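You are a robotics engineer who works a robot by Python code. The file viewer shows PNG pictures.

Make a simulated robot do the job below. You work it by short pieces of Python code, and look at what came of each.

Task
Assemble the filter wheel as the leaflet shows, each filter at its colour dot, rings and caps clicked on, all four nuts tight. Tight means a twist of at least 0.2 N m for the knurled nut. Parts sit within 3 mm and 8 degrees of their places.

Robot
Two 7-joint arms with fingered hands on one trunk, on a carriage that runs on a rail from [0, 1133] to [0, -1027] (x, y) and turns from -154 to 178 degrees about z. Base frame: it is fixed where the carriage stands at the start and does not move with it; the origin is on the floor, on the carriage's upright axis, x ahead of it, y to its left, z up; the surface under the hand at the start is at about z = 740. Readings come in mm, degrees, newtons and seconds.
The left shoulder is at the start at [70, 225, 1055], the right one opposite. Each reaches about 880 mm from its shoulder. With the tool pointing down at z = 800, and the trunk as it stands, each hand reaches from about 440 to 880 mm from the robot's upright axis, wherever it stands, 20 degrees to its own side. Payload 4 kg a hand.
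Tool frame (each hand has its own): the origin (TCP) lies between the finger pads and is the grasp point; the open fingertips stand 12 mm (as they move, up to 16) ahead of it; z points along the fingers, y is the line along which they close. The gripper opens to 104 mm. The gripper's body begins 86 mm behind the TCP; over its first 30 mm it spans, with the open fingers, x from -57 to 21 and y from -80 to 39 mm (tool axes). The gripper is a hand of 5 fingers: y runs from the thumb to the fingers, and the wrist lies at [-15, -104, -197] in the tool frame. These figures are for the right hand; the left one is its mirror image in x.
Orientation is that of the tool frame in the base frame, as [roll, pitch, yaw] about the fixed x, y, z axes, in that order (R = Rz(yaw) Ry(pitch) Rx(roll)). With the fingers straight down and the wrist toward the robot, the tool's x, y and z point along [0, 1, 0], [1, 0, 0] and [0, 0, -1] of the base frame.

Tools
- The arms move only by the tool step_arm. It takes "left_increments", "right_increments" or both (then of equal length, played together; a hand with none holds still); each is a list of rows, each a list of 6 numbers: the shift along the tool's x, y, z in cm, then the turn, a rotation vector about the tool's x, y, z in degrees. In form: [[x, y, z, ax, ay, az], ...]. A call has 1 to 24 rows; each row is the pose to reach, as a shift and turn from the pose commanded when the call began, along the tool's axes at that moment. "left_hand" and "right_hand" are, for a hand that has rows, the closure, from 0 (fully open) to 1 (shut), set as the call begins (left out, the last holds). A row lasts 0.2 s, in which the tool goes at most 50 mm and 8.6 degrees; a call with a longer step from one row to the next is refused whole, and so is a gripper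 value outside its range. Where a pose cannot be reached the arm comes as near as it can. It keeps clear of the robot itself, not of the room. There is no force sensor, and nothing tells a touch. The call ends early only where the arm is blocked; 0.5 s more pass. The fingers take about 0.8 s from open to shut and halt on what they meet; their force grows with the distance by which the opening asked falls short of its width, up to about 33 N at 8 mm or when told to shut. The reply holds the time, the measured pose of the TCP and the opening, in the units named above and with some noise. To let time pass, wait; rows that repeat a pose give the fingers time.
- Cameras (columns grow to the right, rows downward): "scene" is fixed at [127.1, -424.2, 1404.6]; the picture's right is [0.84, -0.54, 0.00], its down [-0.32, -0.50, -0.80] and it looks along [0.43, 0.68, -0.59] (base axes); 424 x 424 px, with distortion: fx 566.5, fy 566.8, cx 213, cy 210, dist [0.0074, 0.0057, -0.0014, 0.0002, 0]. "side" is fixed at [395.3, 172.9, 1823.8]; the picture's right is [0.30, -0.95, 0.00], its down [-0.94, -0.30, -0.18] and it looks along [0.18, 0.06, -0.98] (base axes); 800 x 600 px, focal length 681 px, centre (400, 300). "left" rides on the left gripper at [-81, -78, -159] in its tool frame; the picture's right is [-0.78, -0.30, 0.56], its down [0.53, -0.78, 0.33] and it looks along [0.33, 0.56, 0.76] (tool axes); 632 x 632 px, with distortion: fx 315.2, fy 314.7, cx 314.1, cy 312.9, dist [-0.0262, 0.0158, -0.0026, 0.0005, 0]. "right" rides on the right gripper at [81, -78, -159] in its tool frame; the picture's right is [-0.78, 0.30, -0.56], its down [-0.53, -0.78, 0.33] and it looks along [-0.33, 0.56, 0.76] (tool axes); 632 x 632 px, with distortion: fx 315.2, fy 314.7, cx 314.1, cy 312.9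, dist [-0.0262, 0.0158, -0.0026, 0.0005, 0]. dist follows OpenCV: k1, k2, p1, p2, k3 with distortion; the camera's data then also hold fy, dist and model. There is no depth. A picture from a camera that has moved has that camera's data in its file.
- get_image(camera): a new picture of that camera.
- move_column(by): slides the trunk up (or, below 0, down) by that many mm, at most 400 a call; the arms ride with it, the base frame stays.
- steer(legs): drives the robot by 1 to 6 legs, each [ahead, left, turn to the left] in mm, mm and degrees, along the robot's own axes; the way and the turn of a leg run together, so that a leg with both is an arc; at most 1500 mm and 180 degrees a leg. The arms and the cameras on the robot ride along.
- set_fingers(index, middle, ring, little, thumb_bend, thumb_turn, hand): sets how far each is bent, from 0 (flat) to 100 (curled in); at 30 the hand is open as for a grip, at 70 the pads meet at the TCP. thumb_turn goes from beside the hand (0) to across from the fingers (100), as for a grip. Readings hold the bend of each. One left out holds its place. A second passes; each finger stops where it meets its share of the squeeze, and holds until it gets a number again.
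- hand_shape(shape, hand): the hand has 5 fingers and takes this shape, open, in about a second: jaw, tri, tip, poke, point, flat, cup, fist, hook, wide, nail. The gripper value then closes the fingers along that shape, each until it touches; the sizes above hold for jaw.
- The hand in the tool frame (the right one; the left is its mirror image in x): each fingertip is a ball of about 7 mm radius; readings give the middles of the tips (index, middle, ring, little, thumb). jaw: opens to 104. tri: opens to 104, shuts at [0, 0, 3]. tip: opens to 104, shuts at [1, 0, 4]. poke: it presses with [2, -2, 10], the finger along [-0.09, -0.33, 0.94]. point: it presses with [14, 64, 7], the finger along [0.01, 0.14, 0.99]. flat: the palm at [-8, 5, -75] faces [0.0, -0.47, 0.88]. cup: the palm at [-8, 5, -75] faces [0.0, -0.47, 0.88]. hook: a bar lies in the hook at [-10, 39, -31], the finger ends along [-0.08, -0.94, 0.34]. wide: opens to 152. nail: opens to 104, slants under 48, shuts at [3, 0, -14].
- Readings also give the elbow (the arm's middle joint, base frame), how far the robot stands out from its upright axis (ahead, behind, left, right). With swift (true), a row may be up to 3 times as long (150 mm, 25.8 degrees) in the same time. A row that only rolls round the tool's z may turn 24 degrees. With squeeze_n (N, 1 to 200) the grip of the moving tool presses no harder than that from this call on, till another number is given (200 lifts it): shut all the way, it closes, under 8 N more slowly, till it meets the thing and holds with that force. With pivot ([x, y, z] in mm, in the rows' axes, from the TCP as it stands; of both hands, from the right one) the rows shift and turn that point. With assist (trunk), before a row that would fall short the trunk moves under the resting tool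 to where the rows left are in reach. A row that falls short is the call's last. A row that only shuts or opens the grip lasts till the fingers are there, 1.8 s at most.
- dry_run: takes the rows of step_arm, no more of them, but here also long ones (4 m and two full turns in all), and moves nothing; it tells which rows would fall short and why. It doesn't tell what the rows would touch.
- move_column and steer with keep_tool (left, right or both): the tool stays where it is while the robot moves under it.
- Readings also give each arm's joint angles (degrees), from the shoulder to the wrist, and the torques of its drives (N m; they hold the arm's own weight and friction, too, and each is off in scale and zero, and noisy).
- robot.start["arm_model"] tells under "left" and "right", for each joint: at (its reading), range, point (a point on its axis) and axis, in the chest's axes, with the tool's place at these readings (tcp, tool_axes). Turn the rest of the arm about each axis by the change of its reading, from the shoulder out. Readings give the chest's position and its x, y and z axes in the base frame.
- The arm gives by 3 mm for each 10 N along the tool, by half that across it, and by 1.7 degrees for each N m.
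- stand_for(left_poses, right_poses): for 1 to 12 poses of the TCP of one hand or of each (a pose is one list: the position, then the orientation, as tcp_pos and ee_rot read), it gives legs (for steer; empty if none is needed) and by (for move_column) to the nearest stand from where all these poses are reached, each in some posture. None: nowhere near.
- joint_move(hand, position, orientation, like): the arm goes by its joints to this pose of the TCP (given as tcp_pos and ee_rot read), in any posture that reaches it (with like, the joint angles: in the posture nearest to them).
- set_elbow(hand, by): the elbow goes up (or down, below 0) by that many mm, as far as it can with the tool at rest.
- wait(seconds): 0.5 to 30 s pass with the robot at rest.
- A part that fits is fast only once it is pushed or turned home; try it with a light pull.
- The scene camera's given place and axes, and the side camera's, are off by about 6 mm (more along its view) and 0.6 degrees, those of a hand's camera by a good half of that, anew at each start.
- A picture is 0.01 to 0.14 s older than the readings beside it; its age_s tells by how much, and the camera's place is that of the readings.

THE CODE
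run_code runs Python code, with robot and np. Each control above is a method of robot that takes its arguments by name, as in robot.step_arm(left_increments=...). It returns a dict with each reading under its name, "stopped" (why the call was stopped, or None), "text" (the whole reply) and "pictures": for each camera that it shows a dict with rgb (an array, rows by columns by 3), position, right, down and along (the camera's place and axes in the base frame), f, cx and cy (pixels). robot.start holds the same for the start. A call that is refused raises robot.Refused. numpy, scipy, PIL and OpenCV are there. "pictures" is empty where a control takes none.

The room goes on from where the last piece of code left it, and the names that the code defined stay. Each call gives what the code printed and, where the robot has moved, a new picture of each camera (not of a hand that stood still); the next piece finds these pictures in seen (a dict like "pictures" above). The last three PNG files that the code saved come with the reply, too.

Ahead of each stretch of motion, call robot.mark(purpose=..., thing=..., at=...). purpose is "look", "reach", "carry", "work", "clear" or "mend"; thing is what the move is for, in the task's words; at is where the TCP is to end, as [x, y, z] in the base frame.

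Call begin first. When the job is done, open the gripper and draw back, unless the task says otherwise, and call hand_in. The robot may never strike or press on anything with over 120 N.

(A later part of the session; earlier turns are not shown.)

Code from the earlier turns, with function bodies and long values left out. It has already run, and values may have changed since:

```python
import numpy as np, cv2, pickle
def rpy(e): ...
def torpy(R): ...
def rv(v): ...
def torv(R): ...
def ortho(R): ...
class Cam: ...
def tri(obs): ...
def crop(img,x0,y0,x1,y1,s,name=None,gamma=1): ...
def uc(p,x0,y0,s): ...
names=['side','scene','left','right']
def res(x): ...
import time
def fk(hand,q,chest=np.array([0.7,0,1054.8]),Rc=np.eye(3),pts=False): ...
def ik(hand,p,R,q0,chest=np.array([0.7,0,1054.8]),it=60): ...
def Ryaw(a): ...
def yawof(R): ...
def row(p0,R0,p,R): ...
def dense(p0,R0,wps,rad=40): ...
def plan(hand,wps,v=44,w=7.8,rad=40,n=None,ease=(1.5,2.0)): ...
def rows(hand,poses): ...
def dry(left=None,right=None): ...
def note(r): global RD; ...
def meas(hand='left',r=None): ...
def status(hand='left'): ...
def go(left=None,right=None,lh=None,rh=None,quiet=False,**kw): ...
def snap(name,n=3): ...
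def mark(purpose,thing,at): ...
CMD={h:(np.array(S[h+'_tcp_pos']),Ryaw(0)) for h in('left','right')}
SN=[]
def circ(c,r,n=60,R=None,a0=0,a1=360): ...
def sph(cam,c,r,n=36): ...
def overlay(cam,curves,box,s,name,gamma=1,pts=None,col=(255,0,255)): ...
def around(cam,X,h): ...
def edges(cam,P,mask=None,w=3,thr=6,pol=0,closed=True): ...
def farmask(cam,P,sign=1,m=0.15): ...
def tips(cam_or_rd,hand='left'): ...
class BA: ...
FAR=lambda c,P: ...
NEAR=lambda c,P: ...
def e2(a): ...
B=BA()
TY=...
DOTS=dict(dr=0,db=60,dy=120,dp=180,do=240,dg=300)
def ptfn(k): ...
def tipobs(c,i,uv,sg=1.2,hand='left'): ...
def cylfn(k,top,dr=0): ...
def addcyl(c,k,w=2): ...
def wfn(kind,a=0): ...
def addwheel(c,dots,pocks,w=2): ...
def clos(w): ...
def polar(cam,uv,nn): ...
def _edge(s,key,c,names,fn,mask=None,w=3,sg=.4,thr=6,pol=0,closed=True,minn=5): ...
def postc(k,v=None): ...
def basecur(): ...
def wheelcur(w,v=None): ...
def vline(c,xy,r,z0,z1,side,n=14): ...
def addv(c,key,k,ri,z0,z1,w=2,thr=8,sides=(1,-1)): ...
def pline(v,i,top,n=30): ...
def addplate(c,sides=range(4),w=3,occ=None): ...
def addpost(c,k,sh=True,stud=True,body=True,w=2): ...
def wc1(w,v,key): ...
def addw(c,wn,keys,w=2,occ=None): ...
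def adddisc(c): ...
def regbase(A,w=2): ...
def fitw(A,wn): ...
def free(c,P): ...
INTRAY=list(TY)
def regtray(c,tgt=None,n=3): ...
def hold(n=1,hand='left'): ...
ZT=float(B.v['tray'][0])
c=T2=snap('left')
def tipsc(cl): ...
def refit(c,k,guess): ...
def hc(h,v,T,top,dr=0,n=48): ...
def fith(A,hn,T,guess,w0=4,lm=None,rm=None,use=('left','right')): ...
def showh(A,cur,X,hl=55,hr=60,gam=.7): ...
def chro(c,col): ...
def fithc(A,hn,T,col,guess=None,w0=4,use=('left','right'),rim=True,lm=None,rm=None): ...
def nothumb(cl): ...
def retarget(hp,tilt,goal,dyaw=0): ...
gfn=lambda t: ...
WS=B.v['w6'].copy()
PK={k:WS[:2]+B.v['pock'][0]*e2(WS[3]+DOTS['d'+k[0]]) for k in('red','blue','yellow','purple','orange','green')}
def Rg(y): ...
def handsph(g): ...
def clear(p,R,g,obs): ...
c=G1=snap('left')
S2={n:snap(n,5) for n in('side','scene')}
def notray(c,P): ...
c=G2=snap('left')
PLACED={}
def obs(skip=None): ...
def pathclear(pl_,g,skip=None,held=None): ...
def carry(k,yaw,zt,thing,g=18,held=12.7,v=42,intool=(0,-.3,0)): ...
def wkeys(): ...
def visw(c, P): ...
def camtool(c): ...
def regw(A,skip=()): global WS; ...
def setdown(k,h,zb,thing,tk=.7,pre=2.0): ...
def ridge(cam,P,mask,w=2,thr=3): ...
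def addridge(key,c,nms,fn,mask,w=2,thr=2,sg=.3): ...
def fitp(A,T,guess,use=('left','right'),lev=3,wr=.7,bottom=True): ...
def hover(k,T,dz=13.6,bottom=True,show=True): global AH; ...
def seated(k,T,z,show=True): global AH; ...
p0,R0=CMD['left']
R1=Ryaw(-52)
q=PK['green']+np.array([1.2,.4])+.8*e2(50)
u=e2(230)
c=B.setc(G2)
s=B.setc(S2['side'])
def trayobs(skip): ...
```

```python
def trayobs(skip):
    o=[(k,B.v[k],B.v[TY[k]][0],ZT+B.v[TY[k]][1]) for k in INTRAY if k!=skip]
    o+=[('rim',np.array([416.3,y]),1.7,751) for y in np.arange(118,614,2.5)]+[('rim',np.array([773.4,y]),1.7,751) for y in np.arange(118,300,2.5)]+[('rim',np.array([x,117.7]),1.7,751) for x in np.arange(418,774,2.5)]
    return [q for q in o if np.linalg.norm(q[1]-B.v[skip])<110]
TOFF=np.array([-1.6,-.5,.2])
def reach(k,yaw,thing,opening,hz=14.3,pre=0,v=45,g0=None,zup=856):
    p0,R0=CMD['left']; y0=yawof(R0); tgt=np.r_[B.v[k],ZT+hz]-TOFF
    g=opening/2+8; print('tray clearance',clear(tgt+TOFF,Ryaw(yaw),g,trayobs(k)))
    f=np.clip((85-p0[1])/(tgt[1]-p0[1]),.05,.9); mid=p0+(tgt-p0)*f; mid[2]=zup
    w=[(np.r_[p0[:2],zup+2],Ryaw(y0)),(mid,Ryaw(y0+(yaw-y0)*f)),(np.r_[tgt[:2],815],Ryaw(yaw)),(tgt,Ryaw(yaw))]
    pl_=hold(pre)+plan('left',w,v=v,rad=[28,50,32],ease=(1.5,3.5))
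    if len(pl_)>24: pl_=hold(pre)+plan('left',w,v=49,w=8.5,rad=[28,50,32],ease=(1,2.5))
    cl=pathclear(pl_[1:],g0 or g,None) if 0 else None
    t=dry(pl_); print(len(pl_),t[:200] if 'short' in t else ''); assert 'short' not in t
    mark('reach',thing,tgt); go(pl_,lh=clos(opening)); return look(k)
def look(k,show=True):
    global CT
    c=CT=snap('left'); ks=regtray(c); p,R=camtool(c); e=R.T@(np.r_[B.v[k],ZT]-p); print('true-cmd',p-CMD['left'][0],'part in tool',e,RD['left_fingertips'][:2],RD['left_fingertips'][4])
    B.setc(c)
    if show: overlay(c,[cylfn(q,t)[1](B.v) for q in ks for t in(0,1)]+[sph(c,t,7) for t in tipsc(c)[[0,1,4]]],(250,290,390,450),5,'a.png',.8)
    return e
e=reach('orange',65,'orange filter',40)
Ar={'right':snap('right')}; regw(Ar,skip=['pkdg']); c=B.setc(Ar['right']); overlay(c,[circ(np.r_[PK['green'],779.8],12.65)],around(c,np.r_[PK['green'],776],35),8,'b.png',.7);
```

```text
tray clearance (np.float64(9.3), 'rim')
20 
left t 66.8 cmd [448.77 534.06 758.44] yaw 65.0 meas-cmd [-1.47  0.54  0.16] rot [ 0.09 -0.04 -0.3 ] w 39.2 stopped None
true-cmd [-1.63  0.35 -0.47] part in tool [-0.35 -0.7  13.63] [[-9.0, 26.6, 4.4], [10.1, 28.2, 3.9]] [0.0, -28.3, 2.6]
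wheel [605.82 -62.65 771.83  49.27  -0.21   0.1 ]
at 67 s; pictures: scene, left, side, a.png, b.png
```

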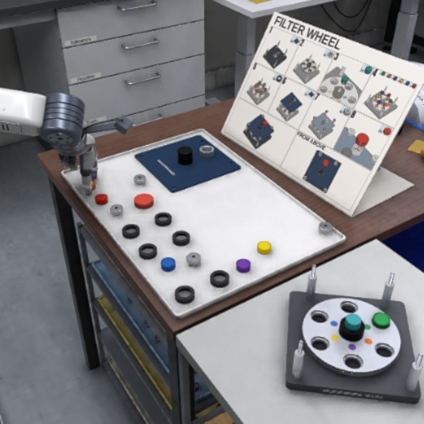

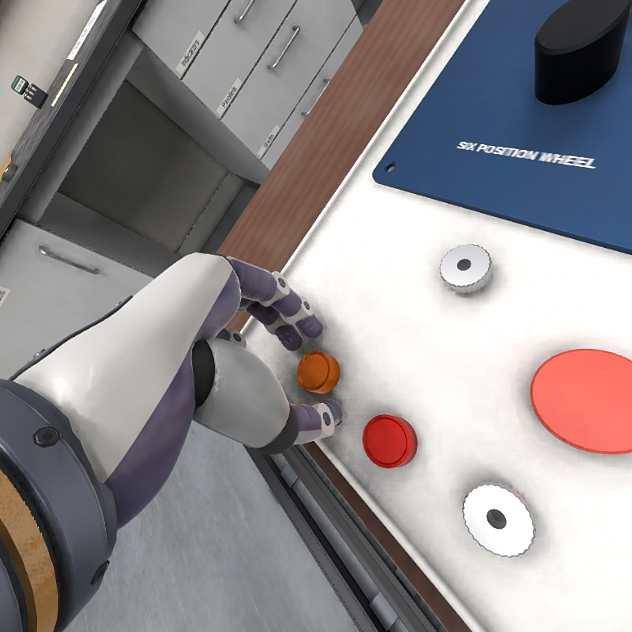

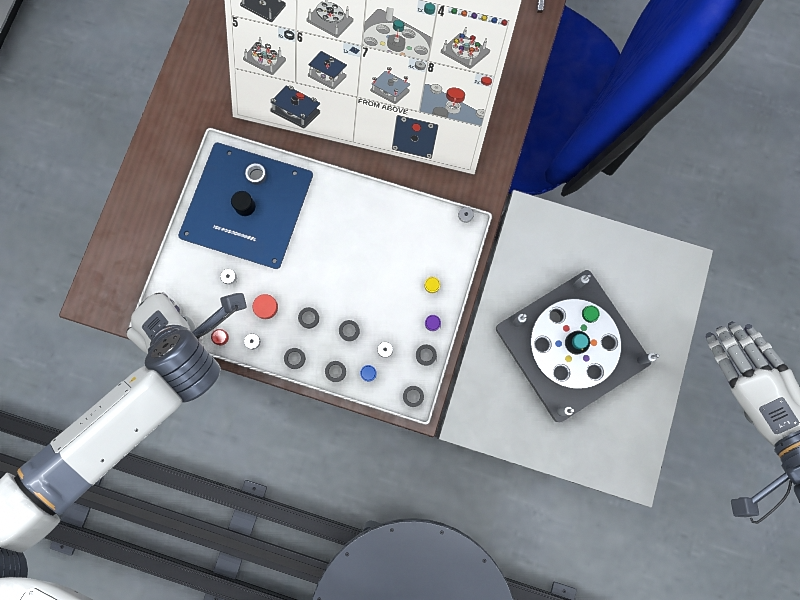

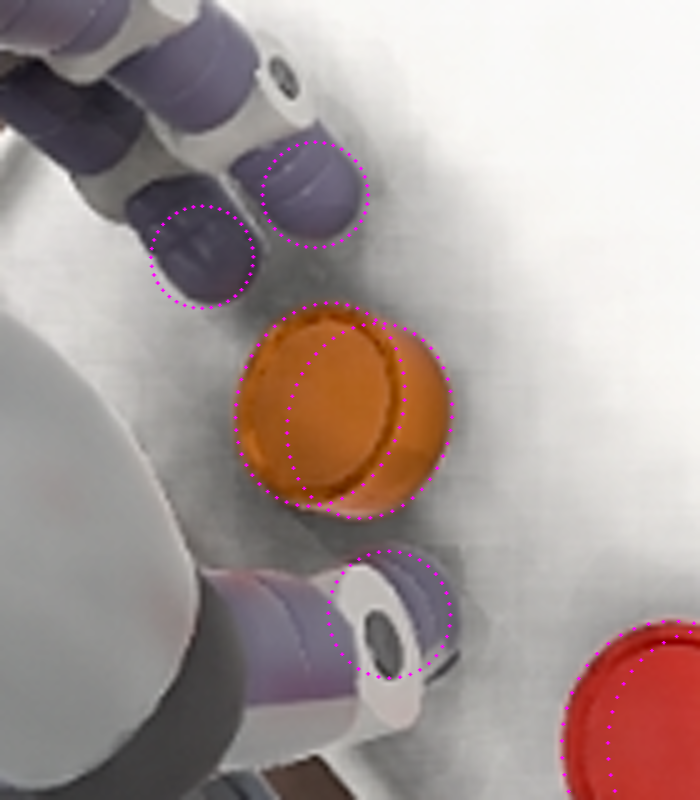

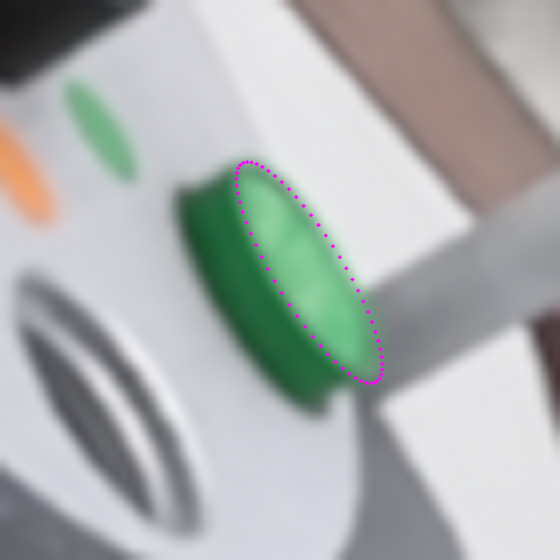

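```python
t0=time.time()
B.par('wc',[604.75,-63.35,771.7],3); B.par('wrb',[0.],1)
def wc1(w,v,key):
    R=rv([w[4],w[5],0])@rv([0,0,w[3]]); o=np.array(w[:3]); g=v['whg']
    if key in DOTS: P=circ(np.r_[g[1]*e2(DOTS[key]),v['wth'][2]],g[2],24)
    elif key[:2]=='pk': P=circ(np.r_[v['pock'][0]*e2(DOTS[key[2:]]),0],v['pock'][1],40)
    elif key=='hubt': P=circ([0,0,g[3]],g[4],48)
    elif key=='hubb': P=circ([0,0,0],g[4],48)
    elif key=='rim': P=circ([0,0,0],g[5],120)
    elif key=='rimb': P=circ([0,0,-v['wth'][0]],g[5]+v['wth'][1],120)
    return P@R.T+o
B.par('wth',[9.3,0,0],[2,1,.5])
def linkw(wn):
    B.pr[wn]=(np.r_[B.v[wn][:4],0,0],np.array([10,10,10,2,.05,.05]))
    B.F[(-1,wn)]=([wn,'wc'],lambda v:(v[wn][:3]-v['wc'])/[.15,.15,.03])
for wn in [n for n in B.v if n.startswith('ws')]+['w6']: linkw(wn)
use=lambda k:not(k[1][0]=='h' and k[1][1] in '0123456789ABCDE' and k[1][:3] not in()) and k[1][:2]!='gr' and not(k[0]>=T2.id and k[1].startswith('teal') and "'" not in k[1])
B.solve(4,keys=use); print(time.time()-t0)
B.show(names+['bleft','bright','tray','wc','whg','pock','wth','filt','groove','ring','bz','br','bp','axle','p1','p2','p3','p4'])
for c in SN[-8:]:
    if c.name in('left','right'): print(c.id,c.name,B.v['c%d'%c.id])
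B.resid(lambda k:k[0] in(Ar['right'].id,AH['left'].id))
```

```text
29.584161043167114
side [ 5.55  2.1  -0.76  0.02  0.5   0.05] +- [1.72 2.38 0.75 0.13 0.09 0.03]
scene [ 2.76 -0.69  1.13  0.18  0.22  0.02] +- [0.79 0.9  0.71 0.05 0.04 0.04]
left [ 4.18  0.49 -2.62 -0.1   0.12  0.38] +- [0.32 0.3  0.55 0.03 0.03 0.03]
right [ 1.14 -1.96 -5.29  0.02 -0.35  0.22] +- [0.55 0.41 0.47 0.04 0.03 0.03]
bleft [-0.26] +- [0.02]
bright [-1.01] +- [0.02]
tray [744.53] +- [0.61]
wc [604.7  -62.85 772.08] +- [0.31 0.29 0.59]
whg [10.01 27.45  5.55 16.36 17.85 69.47] +- [0.2  0.02 0.01 0.09 0.04 0.06]
pock [51.91 13.74] +- [0.04 0.01]
wth [ 8.85 -0.06  0.61] +- [0.04 0.03 0.02]
filt [12.73 11.45] +- [0.02 0.08]
groove [10.76 11.37] +- [0.01 0.06]
ring [16.54 10.55] +- [0.02 0.06]
bz [757.58 761.41 780.46 794.2  805.63 826.85] +- [0.6  0.6  0.83 0.76 0.61 0.65]
br [ 6.55  3.07  5.2   3.19 16.97 11.  ] +- [0.02 0.02 0.12 0.12 0.05 1.5 ]
bp [ 49.2   90.56  89.52  90.11 740.37] +- [0.04 0.14 0.12 0.08 0.6 ]
axle [604.39 -63.45] +- [0.31 0.29]
p1 [610.17  31.91] +- [0.32 0.32]
p2 [697.81 -43.76] +- [0.35 0.33]
p3 [ 612.21 -170.52] +- [0.33 0.3 ]
p4 [497.23 -71.37] +- [0.31 0.29]
62 left [ 0.28  0.63  0.44  0.01 -0.02  0.02]
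63 right [ 0.05 -0.03  0.21  0.05  0.01 -0.05]
64 left [-0.76 -0.11 -0.13  0.01 -0.09 -0.02]
65 right [-0.02 -0.09  0.08  0.03  0.02 -0.03]
66 left [-0.26  0.07  0.34 -0.01 -0.13 -0.03]
67 right [-0.07 -0.08  0.21  0.04  0.02 -0.04]
68 left [ 0.49 -0.02 -0.07 -0.04  0.08  0.01]
69 right [ 0.18 -0.04  0.16  0.06 -0.02 -0.03]
(66, 'pl0') 14 med 0.11 mean -0.01
(66, 'pl1') 14 med 0.27 mean 0.02
(66, 'pl2') 24 med 0.08 mean -0.02
(66, 'pl3') 14 med 0.11 mean -0.14
(66, 'wsdr') 18 med 0.17 mean -0.05
(66, 'wsdb') 24 med 0.19 mean -0.08
(66, 'wsdy') 24 med 0.34 mean 0.32
(66, 'wsdp') 24 med 0.10 mean 0.02
(66, 'wsdo') 22 med 0.16 mean -0.18
(66, 'wsdg') 14 med 0.27 mean -0.12
(66, 'wspkdr') 27 med 0.40 mean 0.66
(66, 'wspkdb') 40 med 0.69 mean 0.10
(66, 'wspkdy') 40 med 0.66 mean -0.66
(66, 'wspkdp') 40 med 0.56 mean -0.53
(66, 'wspkdo') 40 med 0.64 mean 0.66
(66, 'wsrim') 94 med 0.23 mean -0.02
(66, 'h66_g') 17 med 2.03 mean -1.13
(69, 'pl2') 21 med 0.52 mean 0.17
(69, 'pl3') 14 med 0.67 mean 0.60
(69, 'p3st1') 14 med 0.99 mean 0.20
(69, 'p3st-1') 14 med 0.26 mean -1.05
(69, 'p3bd-1') 14 med 0.49 mean 0.33
(69, 'wsdb') 14 med 0.67 mean -0.60
(69, 'wsdy') 23 med 0.31 mean 0.23
(69, 'wsdp') 21 med 0.44 mean -0.55
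(69, 'wsdo') 24 med 0.32 mean -0.18
(69, 'wsdg') 24 med 0.77 mean -0.47
(69, 'wspkdb') 39 med 0.15 mean 0.17
(69, 'wspkdy') 39 med 0.24 mean 0.37
(69, 'wspkdp') 40 med 0.32 mean 0.36
(69, 'wspkdo') 40 med 0.19 mean 0.11
(69, 'wsrimb') 44 med 0.12 mean -0.01
at 67 s; pictures: none, as the robot has not moved
```

```python
ZT=float(B.v['tray'][0]); WS[:3]=B.v['wc']; WS[4:]=0; ZW=WS[2]
OBS=[('hub',WS[:2],17.7,788.4),('cap',WS[:2],11.1,800.3)]+[(k,B.v[k],6.5,805.6) for k in('p1','p2','p3','p4')]+[(k+'s',B.v[k],3,827) for k in('p1','p2','p3','p4')]
def regw(A,skip=()):
    global WS
    ids=[c.id for c in A.values()]; wn='ws%d'%ids[0]; B.par(wn,np.r_[B.v['wc'],WS[3],0,0],[.15,.15,.03,1,.05,.05])
    for i in ids:
        if SN[i].name in('left','right'): B.par('c%d'%i,np.zeros(6),[1,1,1,.1,.1,.1])
    for q in [q for q in B.F if q[0] in ids and q[1].startswith('ws')]: B.F.pop(q)
    for it in range(3):
        w=4 if it==0 else 2
        m=nothumb(A['left']) if 'left' in A else (lambda c,P:True)
        for n in('left','right'):
            if n not in A: continue
            c=A[n]
            if n=='right': addplate(c,[2,3],w); addpost(c,'p3',sh=False,w=w)
            else: addplate(c,[0,1,2,3],w,occ=lambda c,P:free(c,P)&visw(c,P)&(np.linalg.norm((P+(c.p-P)*((771-P[:,2])/(c.p[2]-P[:,2]))[:,None])[:,:2]-WS[:2],axis=1)>72))
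            for k in wkeys():
                if k in skip or (n=='right' and k=='rim'): continue
                B.edge('ws'+k,c,[wn,'whg','pock','wth'],lambda v,k=k:wc1(v[wn],v,k),mask=lambda c,P,k=k:free(c,P)&visw(c,P)&m(c,P)&({'rim':FAR,'rimb':NEAR}[k](c,P) if k[:3]=='rim' else True),w=w,thr=9,sg=.4 if n=='left' else .7)
        B.solve(3,free=[wn]+['c%d'%i for i in ids],keys=lambda k:k[0] in ids and k[1][0]!='h')
    WS=B.v[wn].copy(); print('wheel',WS[:4])
    for k in PK: PK[k]=WS[:2]+B.v['pock'][0]*e2(WS[3]+DOTS['d'+k[0]])
PL0=PLACED; PLACED={}
for i,z in((54,778.5),(56,772),(58,772),(60,773.4),(62,772),(64,769.8),(66,769)):
    A={'left':SN[i],'right':SN[i+1]}; regw(A,skip=['pkdg']); p,R=camtool(SN[i]); h,sd=fitp(A,'filt',np.r_[PK['green'],z,0,0],bottom=(i==54)); print(i,'z',round(h[2]-ZW,2),'tilt',h[3:],'off',h[:2]-PK['green'],'in tool',R.T@(h[:3]-p),'tool over wheel %.2f'%(p[2]-ZW))
PLACED=PL0; PLACED['green']=(12.7,780.1)
e=look('orange',False)
```

```text
wheel [604.7  -62.82 772.08  48.83]
54 z 6.84 tilt [0.11 0.51] off [ 0.61 -0.89] in tool [ 0.03 -0.74 12.68] tool over wheel 19.54
wheel [604.69 -62.79 772.08  48.83]
56 z 0.65 tilt [-3.24 -0.31] off [-1.29 -0.44] in tool [-0.94 -0.86 12.45] tool over wheel 13.13
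wheel [604.7  -62.82 772.08  48.83]
58 z 0.7 tilt [-3.83 -0.72] off [-0.83 -0.82] in tool [-0.9  -0.78 12.27] tool over wheel 12.99
wheel [604.73 -62.81 772.08  48.84]
60 z 2.08 tilt [-2.62  0.39] off [-0.21  0.33] in tool [-0.93 -0.95 12.24] tool over wheel 14.34
wheel [604.69 -62.86 772.08  49.13]
62 z 0.59 tilt [-0.7   0.41] off [-0.65  0.46] in tool [-0.35 -1.52 12.07] tool over wheel 12.71
wheel [604.73 -62.87 772.08  49.26]
64 z -1.59 tilt [ 6.61 -4.86] off [-0.49  0.75] in tool [-0.19 -2.74 20.76] tool over wheel 19.26
wheel [604.72 -62.88 772.08  49.24]
66 z -1.9 tilt [-0.75 -1.31] off [-0.37  0.17] in tool [ 1.33 -0.71 21.39] tool over wheel 19.49
true-cmd [-1.28  0.64 -0.51] part in tool [ 0.04 -0.91 13.39] [[-9.0, 26.6, 4.4], [10.1, 28.2, 3.9]] [0.0, -28.3, 2.6]
at 67 s; pictures: none, as the robot has not moved
```

```python
def grip(k,e,thing,hz=14.1,sq=8,cy=-.4):
    p0,R0=CMD['left']; d=R0@(e-np.array([0,cy,hz])); print('corr',d); assert np.abs(d).max()<6
    mark('reach',thing,p0+d)
    if np.linalg.norm(d[:2])>1.8 or abs(d[2])>1.0:
        go([(p0+d,R0)],quiet=True); go(hold(1),lh=1,squeeze_n=sq)
    else: go([(p0+d,R0)]*2,lh=1,squeeze_n=sq)
    print(RD['left_fingertips'][:2],RD['left_fingertips'][4]); INTRAY.remove(k)
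    c=snap('left'); ks=regtray(c); p,R=camtool(c); print('height over tray %.2f'%(p[2]-ZT),'old place in tool',R.T@(np.r_[B.v[k],ZT]-p)); B.setc(c)
    overlay(c,[cylfn(k,t)[1](B.v) for t in(0,1)]+[sph(c,t,7) for t in tipsc(c)[[0,1,4]]],(260,310,370,430),6,'a.png',.8)
grip('orange',e,'orange filter')
```

```text
corr [-0.25 -0.44  0.71]
left t 68.3 cmd [448.51 533.62 759.14] yaw 65.0 meas-cmd [-1.01  0.58 -0.14] rot [ 0.09 -0.04 -0.4 ] w 15.4 stopped None
[[-9.6, 15.8, 3.6], [9.2, 16.1, 4.3]] [-0.2, -17.8, 3.3]
height over tray 13.79 old place in tool [ 0.31 -0.61 13.79]
at 68 s; pictures: scene, left, side, a.png
```

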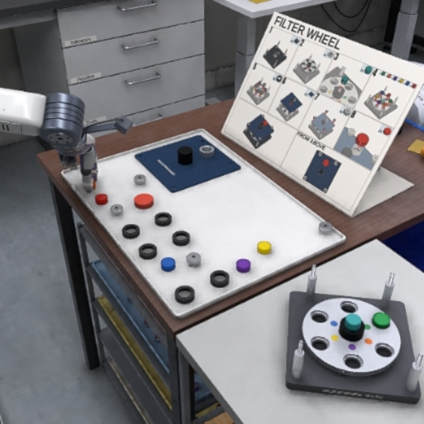

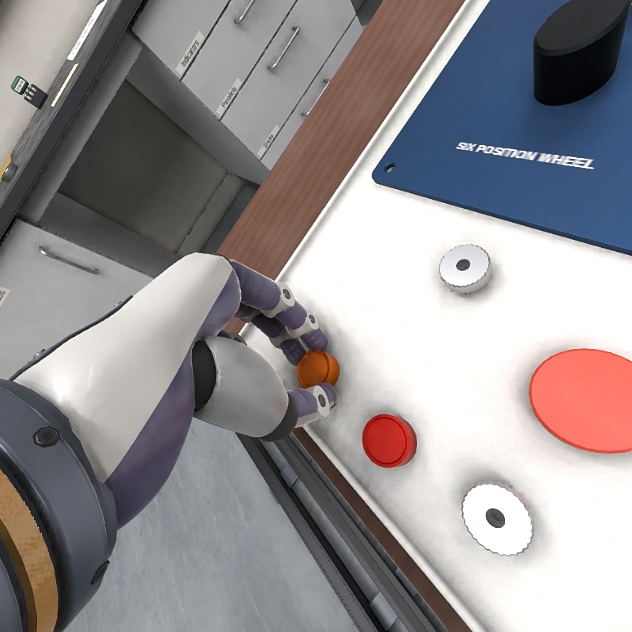

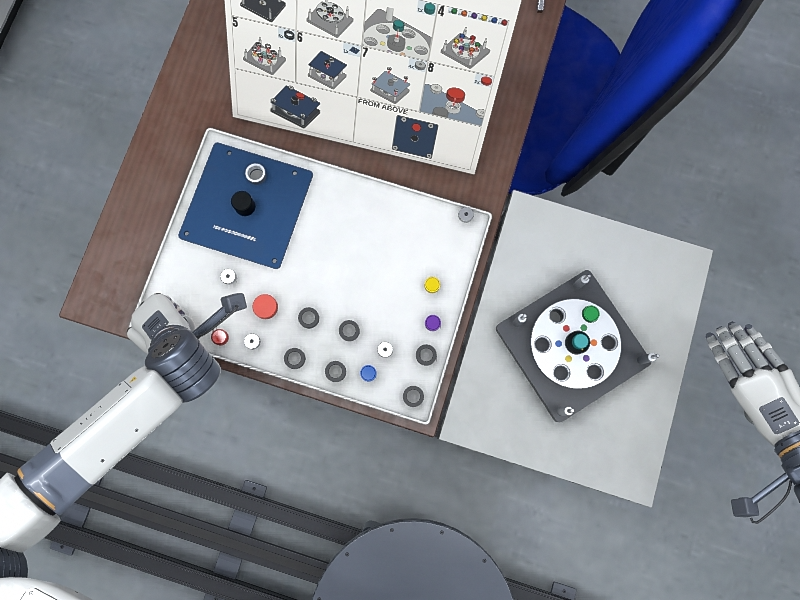

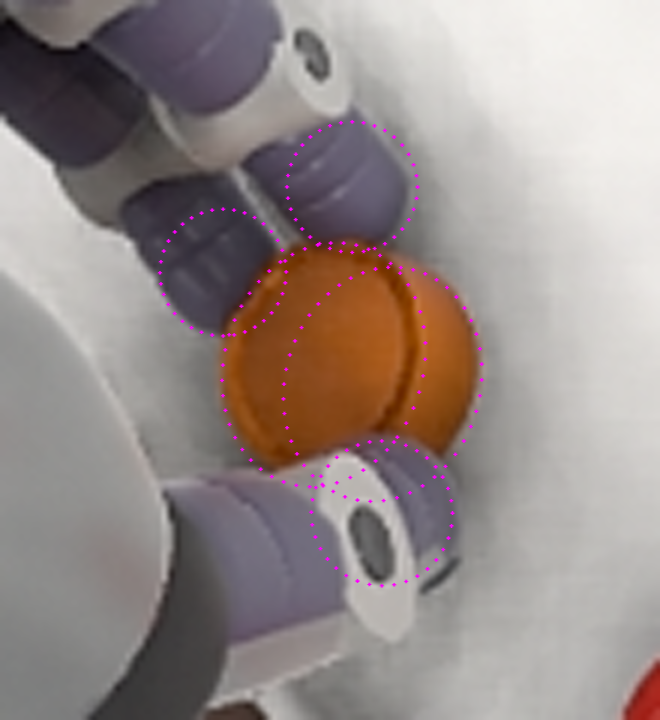

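```python
BOFF=np.array([-1.1,-.2,0.])
def carry(k,yaw,zb,thing,roll=4,g=18,held=12.7,v=42,intool=(0,-.5,13.3),back=1.0):
    p0,R0=CMD['left']; R1=Ryaw(yaw)@rv([0,roll,0]); u=-R1[:2,0]*np.sign(roll); tgt=np.r_[PK[k]-back*u,zb]-R1@np.array(intool)-BOFF; y0=yawof(R0)
    f=(p0[1]-75)/(p0[1]-tgt[1]); mid=p0+(tgt-p0)*f; mid[2]=858
    w=[(np.r_[p0[:2],max(p0[2]+15,803)],Ryaw(y0+(yaw-y0)*.03)),(mid,Ryaw(y0+(yaw-y0)*f*.95)),(np.r_[tgt[:2],862],R1),(tgt,R1)]
    pl_=plan('left',w,v=v,rad=[30,50,28],ease=(2,3))
    if len(pl_)>24: pl_=plan('left',w,v=48,w=8.4,rad=[30,50,28],ease=(1.5,2.5))
    cl=pathclear(pl_,g,k,held); t=dry(pl_); print(len(pl_),cl,t[:160] if 'short' in t else ''); assert 'short' not in t and cl[0]>2
    mark('carry',thing,tgt); return go(pl_)
r=carry('orange',-30,ZW+4,'orange filter'); h=hover('orange','filt',13.3)
```

```text
21 (np.float64(12.3), 'hub') 
left t 73.0 cmd [ 623.4  -111.88  789.34] yaw -30.0 meas-cmd [-1.1   0.28 -0.74] rot [-0.22  0.01 -0.01] w 16.0 stopped None
wheel [604.28 -63.42 772.08  49.19]
tool [ 621.43 -111.83  789.02] [-1.97  0.06 -0.32]
held [ 621.98 -111.82  776.43    1.44   -2.39] +- [0.2  0.14 0.18 0.67 0.69] off pocket [0.64 0.63] in tool [-0.56  0.39 12.59]
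at 73 s; pictures: scene, left, side, a.png
```

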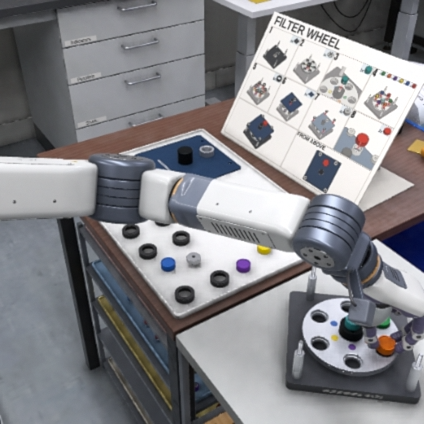

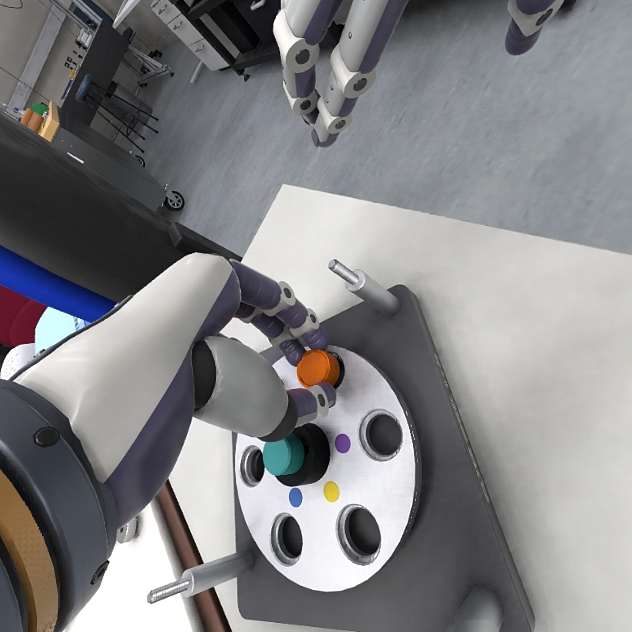

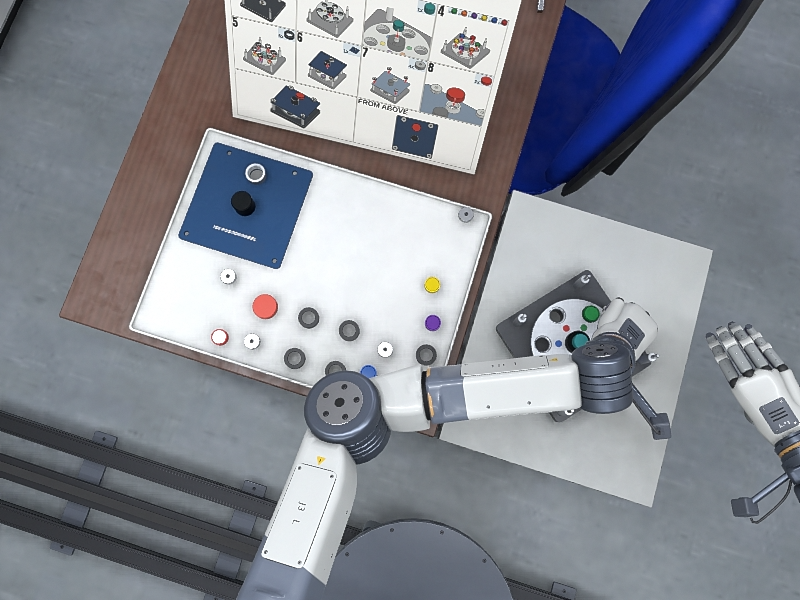

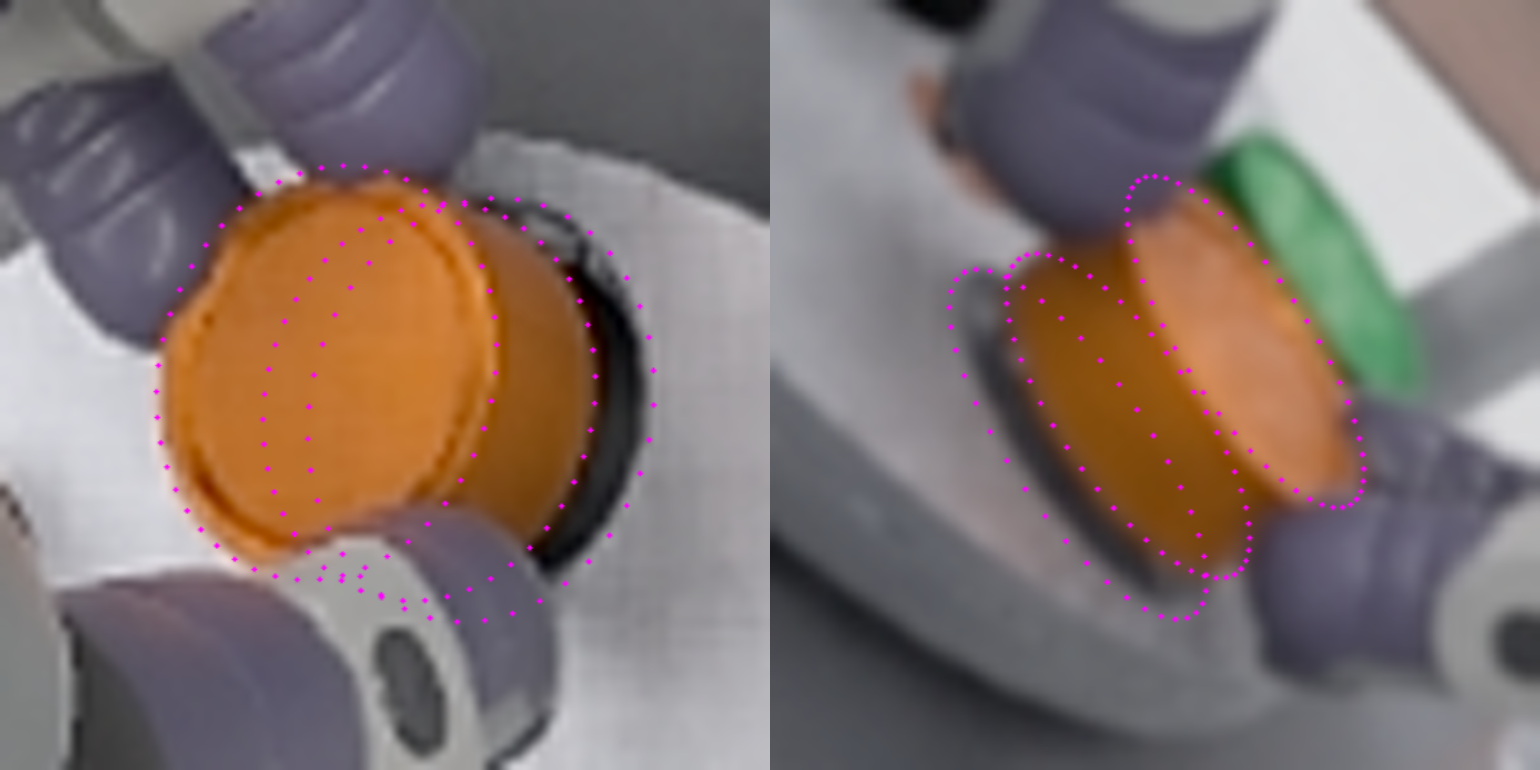

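```python
def insert(k,h,thing,zend=-.8,over=.5):
    n=np.array([h[4],-h[3]]); u=n/np.linalg.norm(n); p0,R0=CMD['left']; assert np.linalg.norm(h[:2]-PK[k])<5 and 1<h[2]-ZW<8
    P=lambda s,z:(p0+np.r_[PK[k]+s*u,ZW+z]-h[:3],R0)
    W=[P(-.9,1.8),P(-.9,.2),P(-.1,-.2),P(over,zend*.7),P(over,zend)]
    mark('carry',thing,W[-1][0]); return go(W)
r=insert('orange',h,'orange filter'); h=hover('orange','filt',12.6,bottom=False); print('bottom vs wheel %.2f'%(h[2]-ZW))
```

```text
left t 74.1 cmd [ 622.33 -112.77  784.19] yaw -30.0 meas-cmd [-1.53 -0.73  1.71] rot [-0.22  0.01 -0.01] w 15.9 stopped None
wheel [604.44 -63.21 772.07  49.17]
tool [ 620.51 -113.65  785.55] [-1.82 -0.88  1.36]
held [ 621.09 -113.64  772.72    0.88   -2.41] +- [0.26 0.16 0.26 0.72 0.66] off pocket [-0.39 -1.4 ] in tool [-0.54  0.42 12.83]
bottom vs wheel 0.65
at 74 s; pictures: scene, left, side, a.png
```

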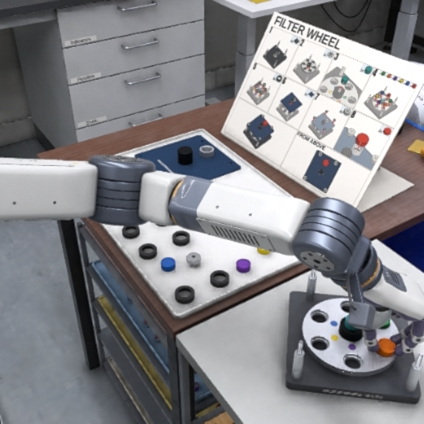

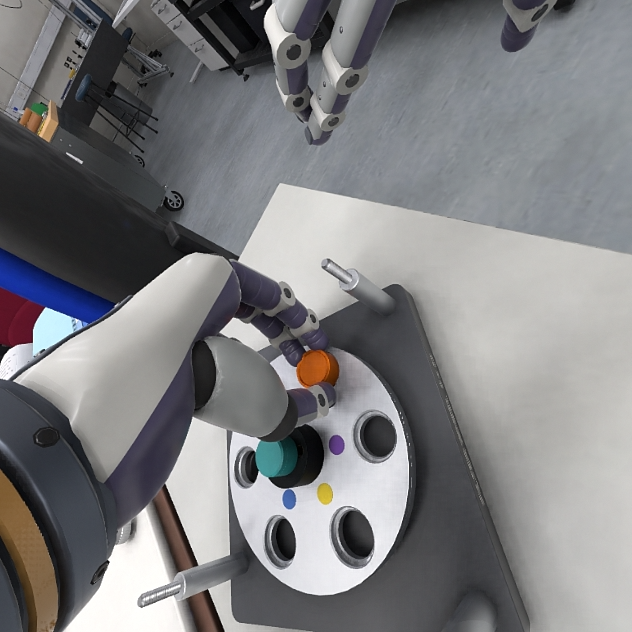

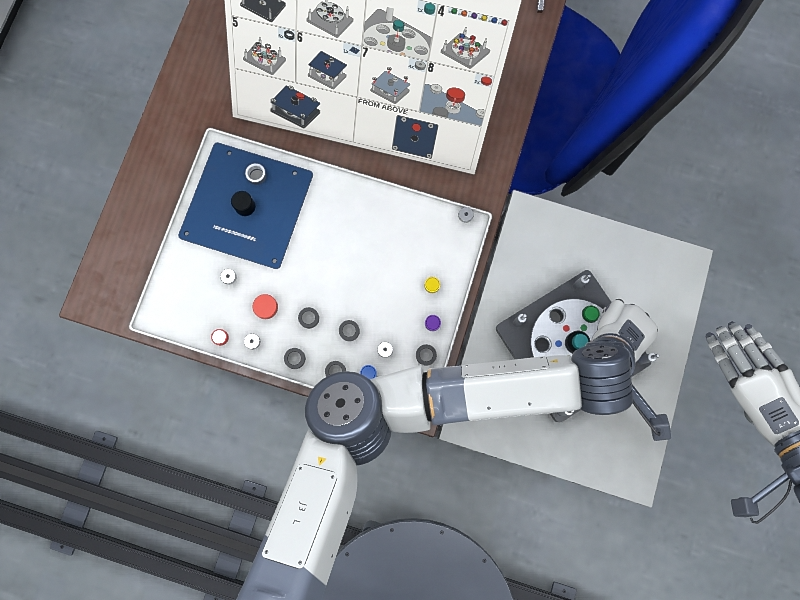

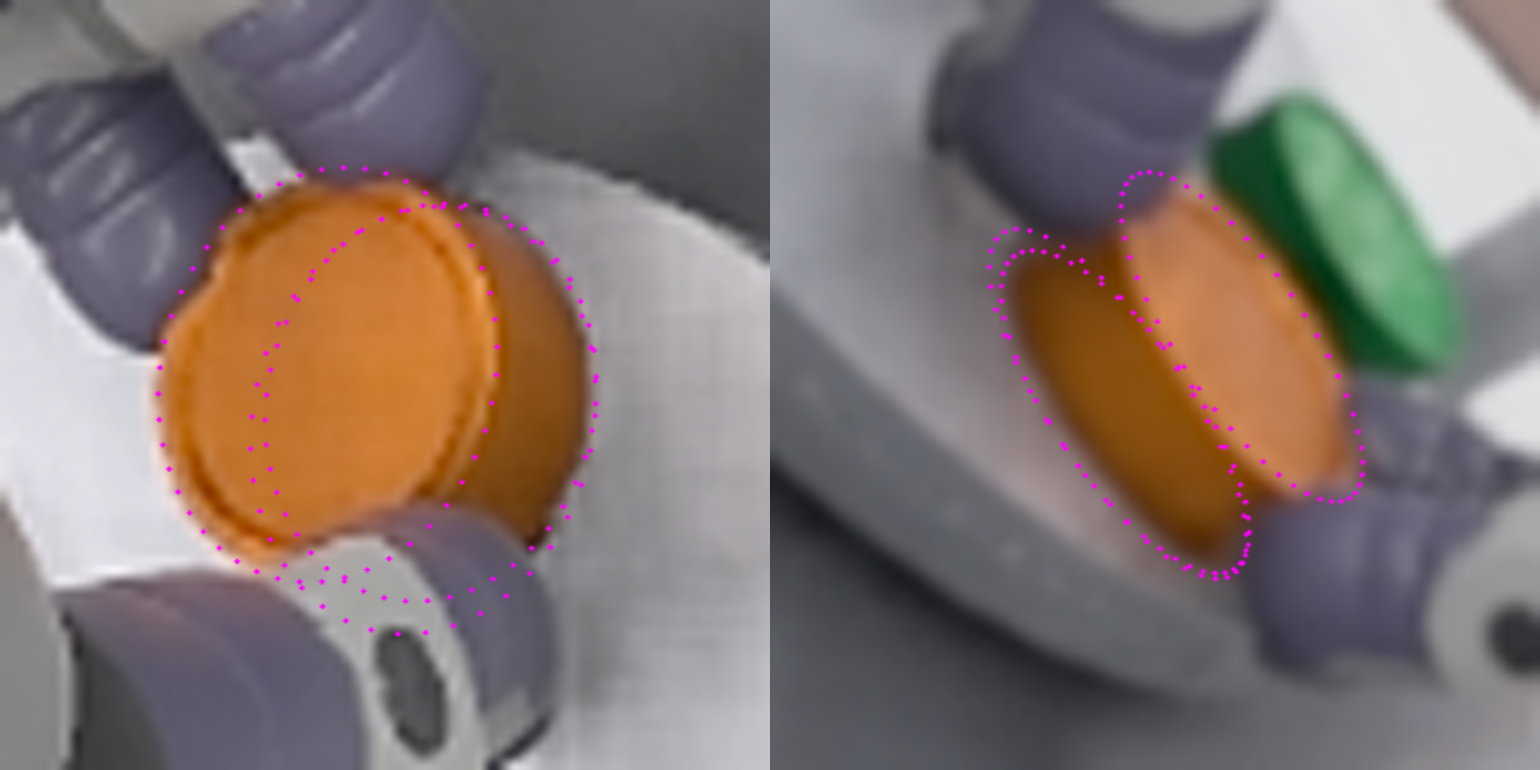

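```python
p0,R0=CMD['left']; d=np.array([.5,1.8,0])
r=go([(p0+d*.5+[0,0,.3],R0),(p0+d+[0,0,.3],R0)]); h=hover('orange','filt',12.6,bottom=False); print('bottom vs wheel %.2f'%(h[2]-ZW))
```

```text
left t 75.0 cmd [ 622.83 -110.97  784.49] yaw -30.0 meas-cmd [-1.03 -1.03  0.21] rot [-0.22  0.01 -0.01] w 16.0 stopped None
wheel [604.25 -63.45 772.08  48.96]
tool [ 621.4  -111.95  784.84] [-1.42 -0.98  0.35]
held [ 621.6  -112.06  772.32    0.13   -2.27] +- [0.27 0.16 0.26 0.71 0.68] off pocket [0.48 0.49] in tool [-0.83  0.14 12.49]
bottom vs wheel 0.24
at 75 s; pictures: scene, side, a.png
```

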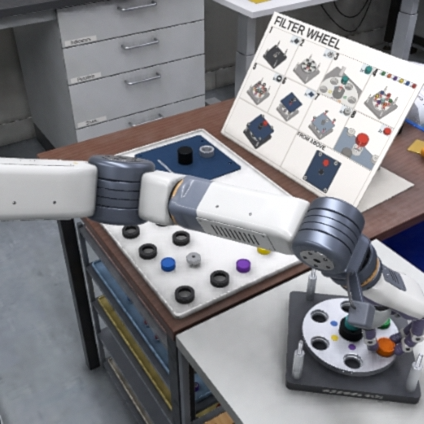

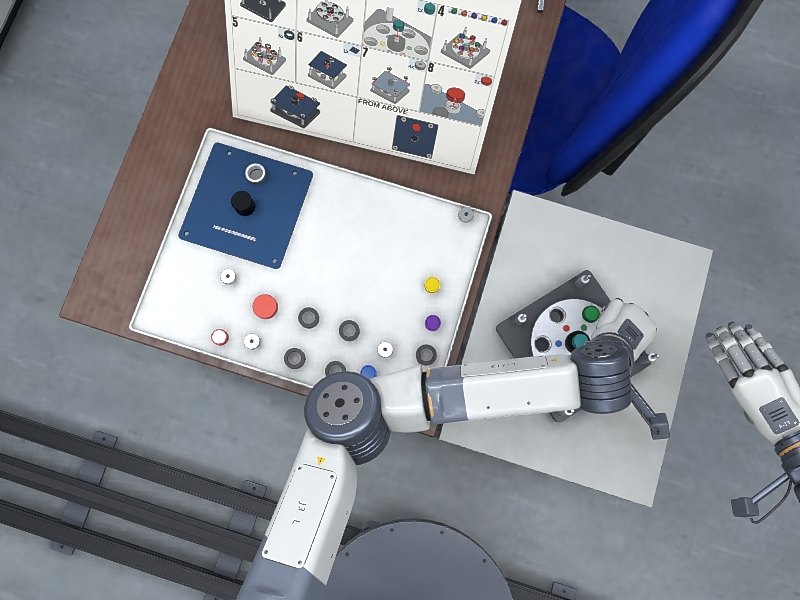

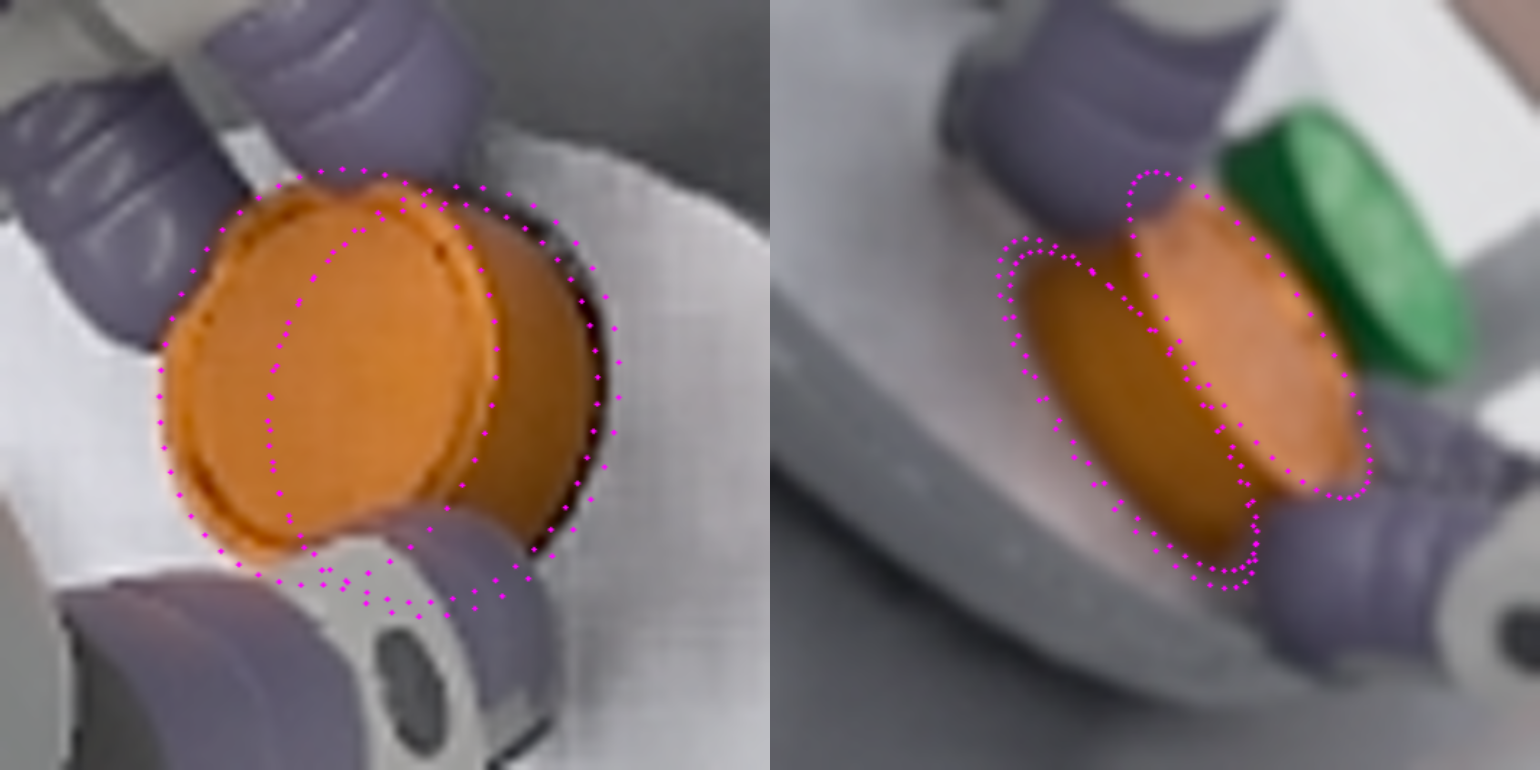

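```python
p0,R0=CMD['left']
r=go([(p0+[0,0,-1.0],R0),(p0+[-.45,-.3,-1.6],R0)]); h=hover('orange','filt',12.6,bottom=False); print('bottom vs wheel %.2f'%(h[2]-ZW))
```

```text
left t 76.0 cmd [ 622.38 -111.27  782.89] yaw -30.0 meas-cmd [-0.38 -2.23  1.31] rot [-0.22  0.01 -0.01] w 16.5 stopped None
wheel [604.07 -63.54 772.09  48.85]
tool [ 620.88 -112.56  784.34] [-1.5  -1.29  1.45]
held [ 621.   -112.49  771.7     0.27   -1.08] +- [0.27 0.16 0.25 0.71 0.77] off pocket [0.16 0.18] in tool [-0.69 -0.03 12.62]
bottom vs wheel -0.38
at 76 s; pictures: scene, side, a.png
```

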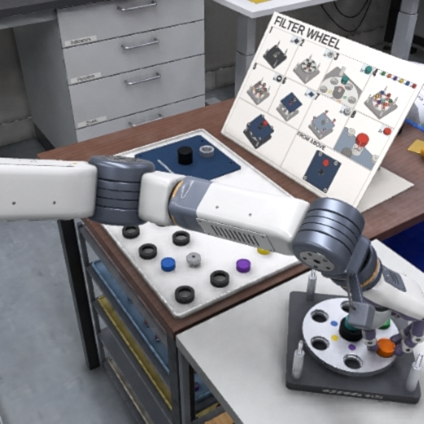

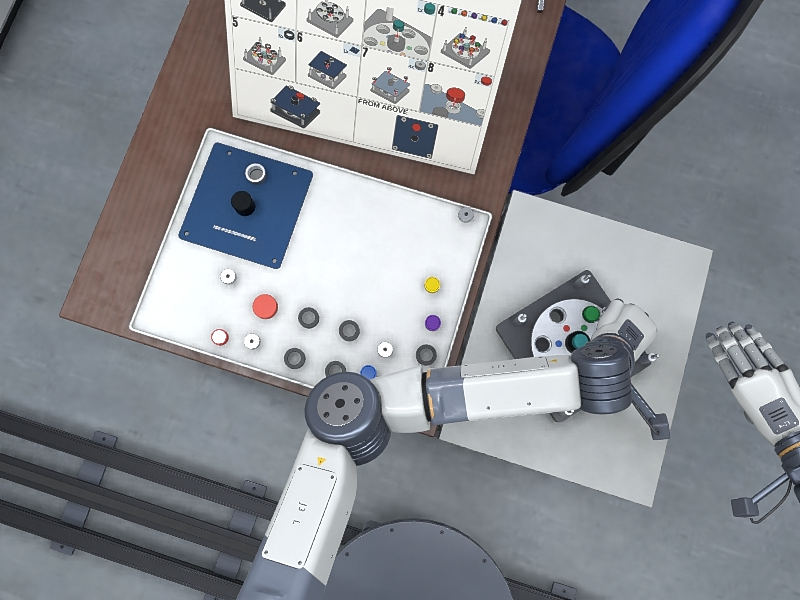

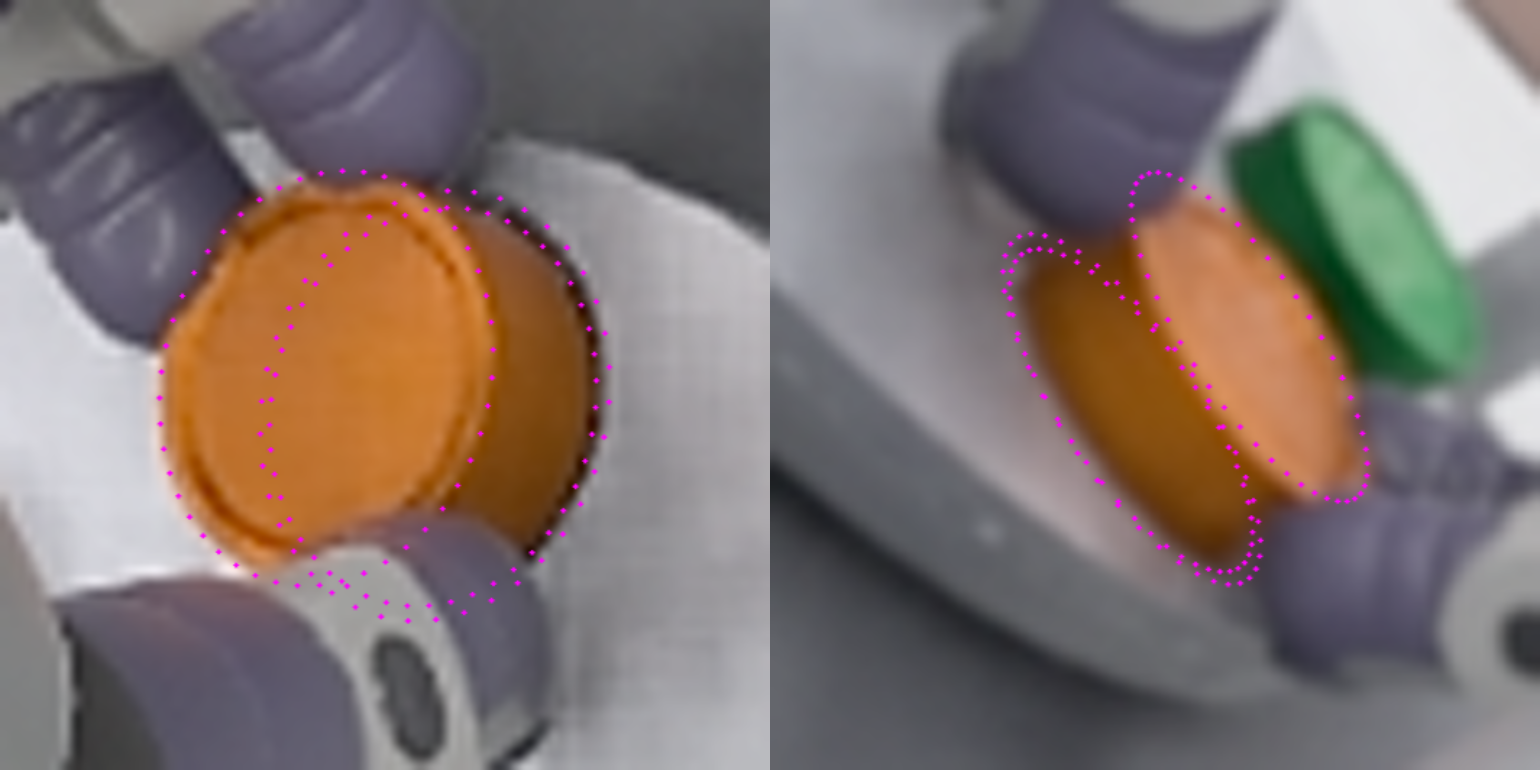

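```python
def release(thing,op=38,up=7):
    p0,R0=CMD['left']; mark('clear',thing,p0+[0,0,up])
    return go([(p0+[0,0,1.2],R0),(p0+[0,0,1.7],R0),(p0+[0,0,up],R0)],lh=clos(op))
r=release('orange filter'); h=seated('orange','filt',768.6)
```

```text
left t 77.1 cmd [ 622.38 -111.27  789.89] yaw -30.0 meas-cmd [-0.58 -0.73 -0.09] rot [-0.24 -0.21  0.08] w 38.3 stopped None
wheel [604.12 -63.55 772.07  48.79]
orange at [ 621.62 -111.82  770.4     9.01   -7.66] +- [0.22 0.16 0.21 0.74 0.56] off pocket [0.78 0.88] top over wheel 9.78
at 77 s; pictures: scene, left, side, a.png
```

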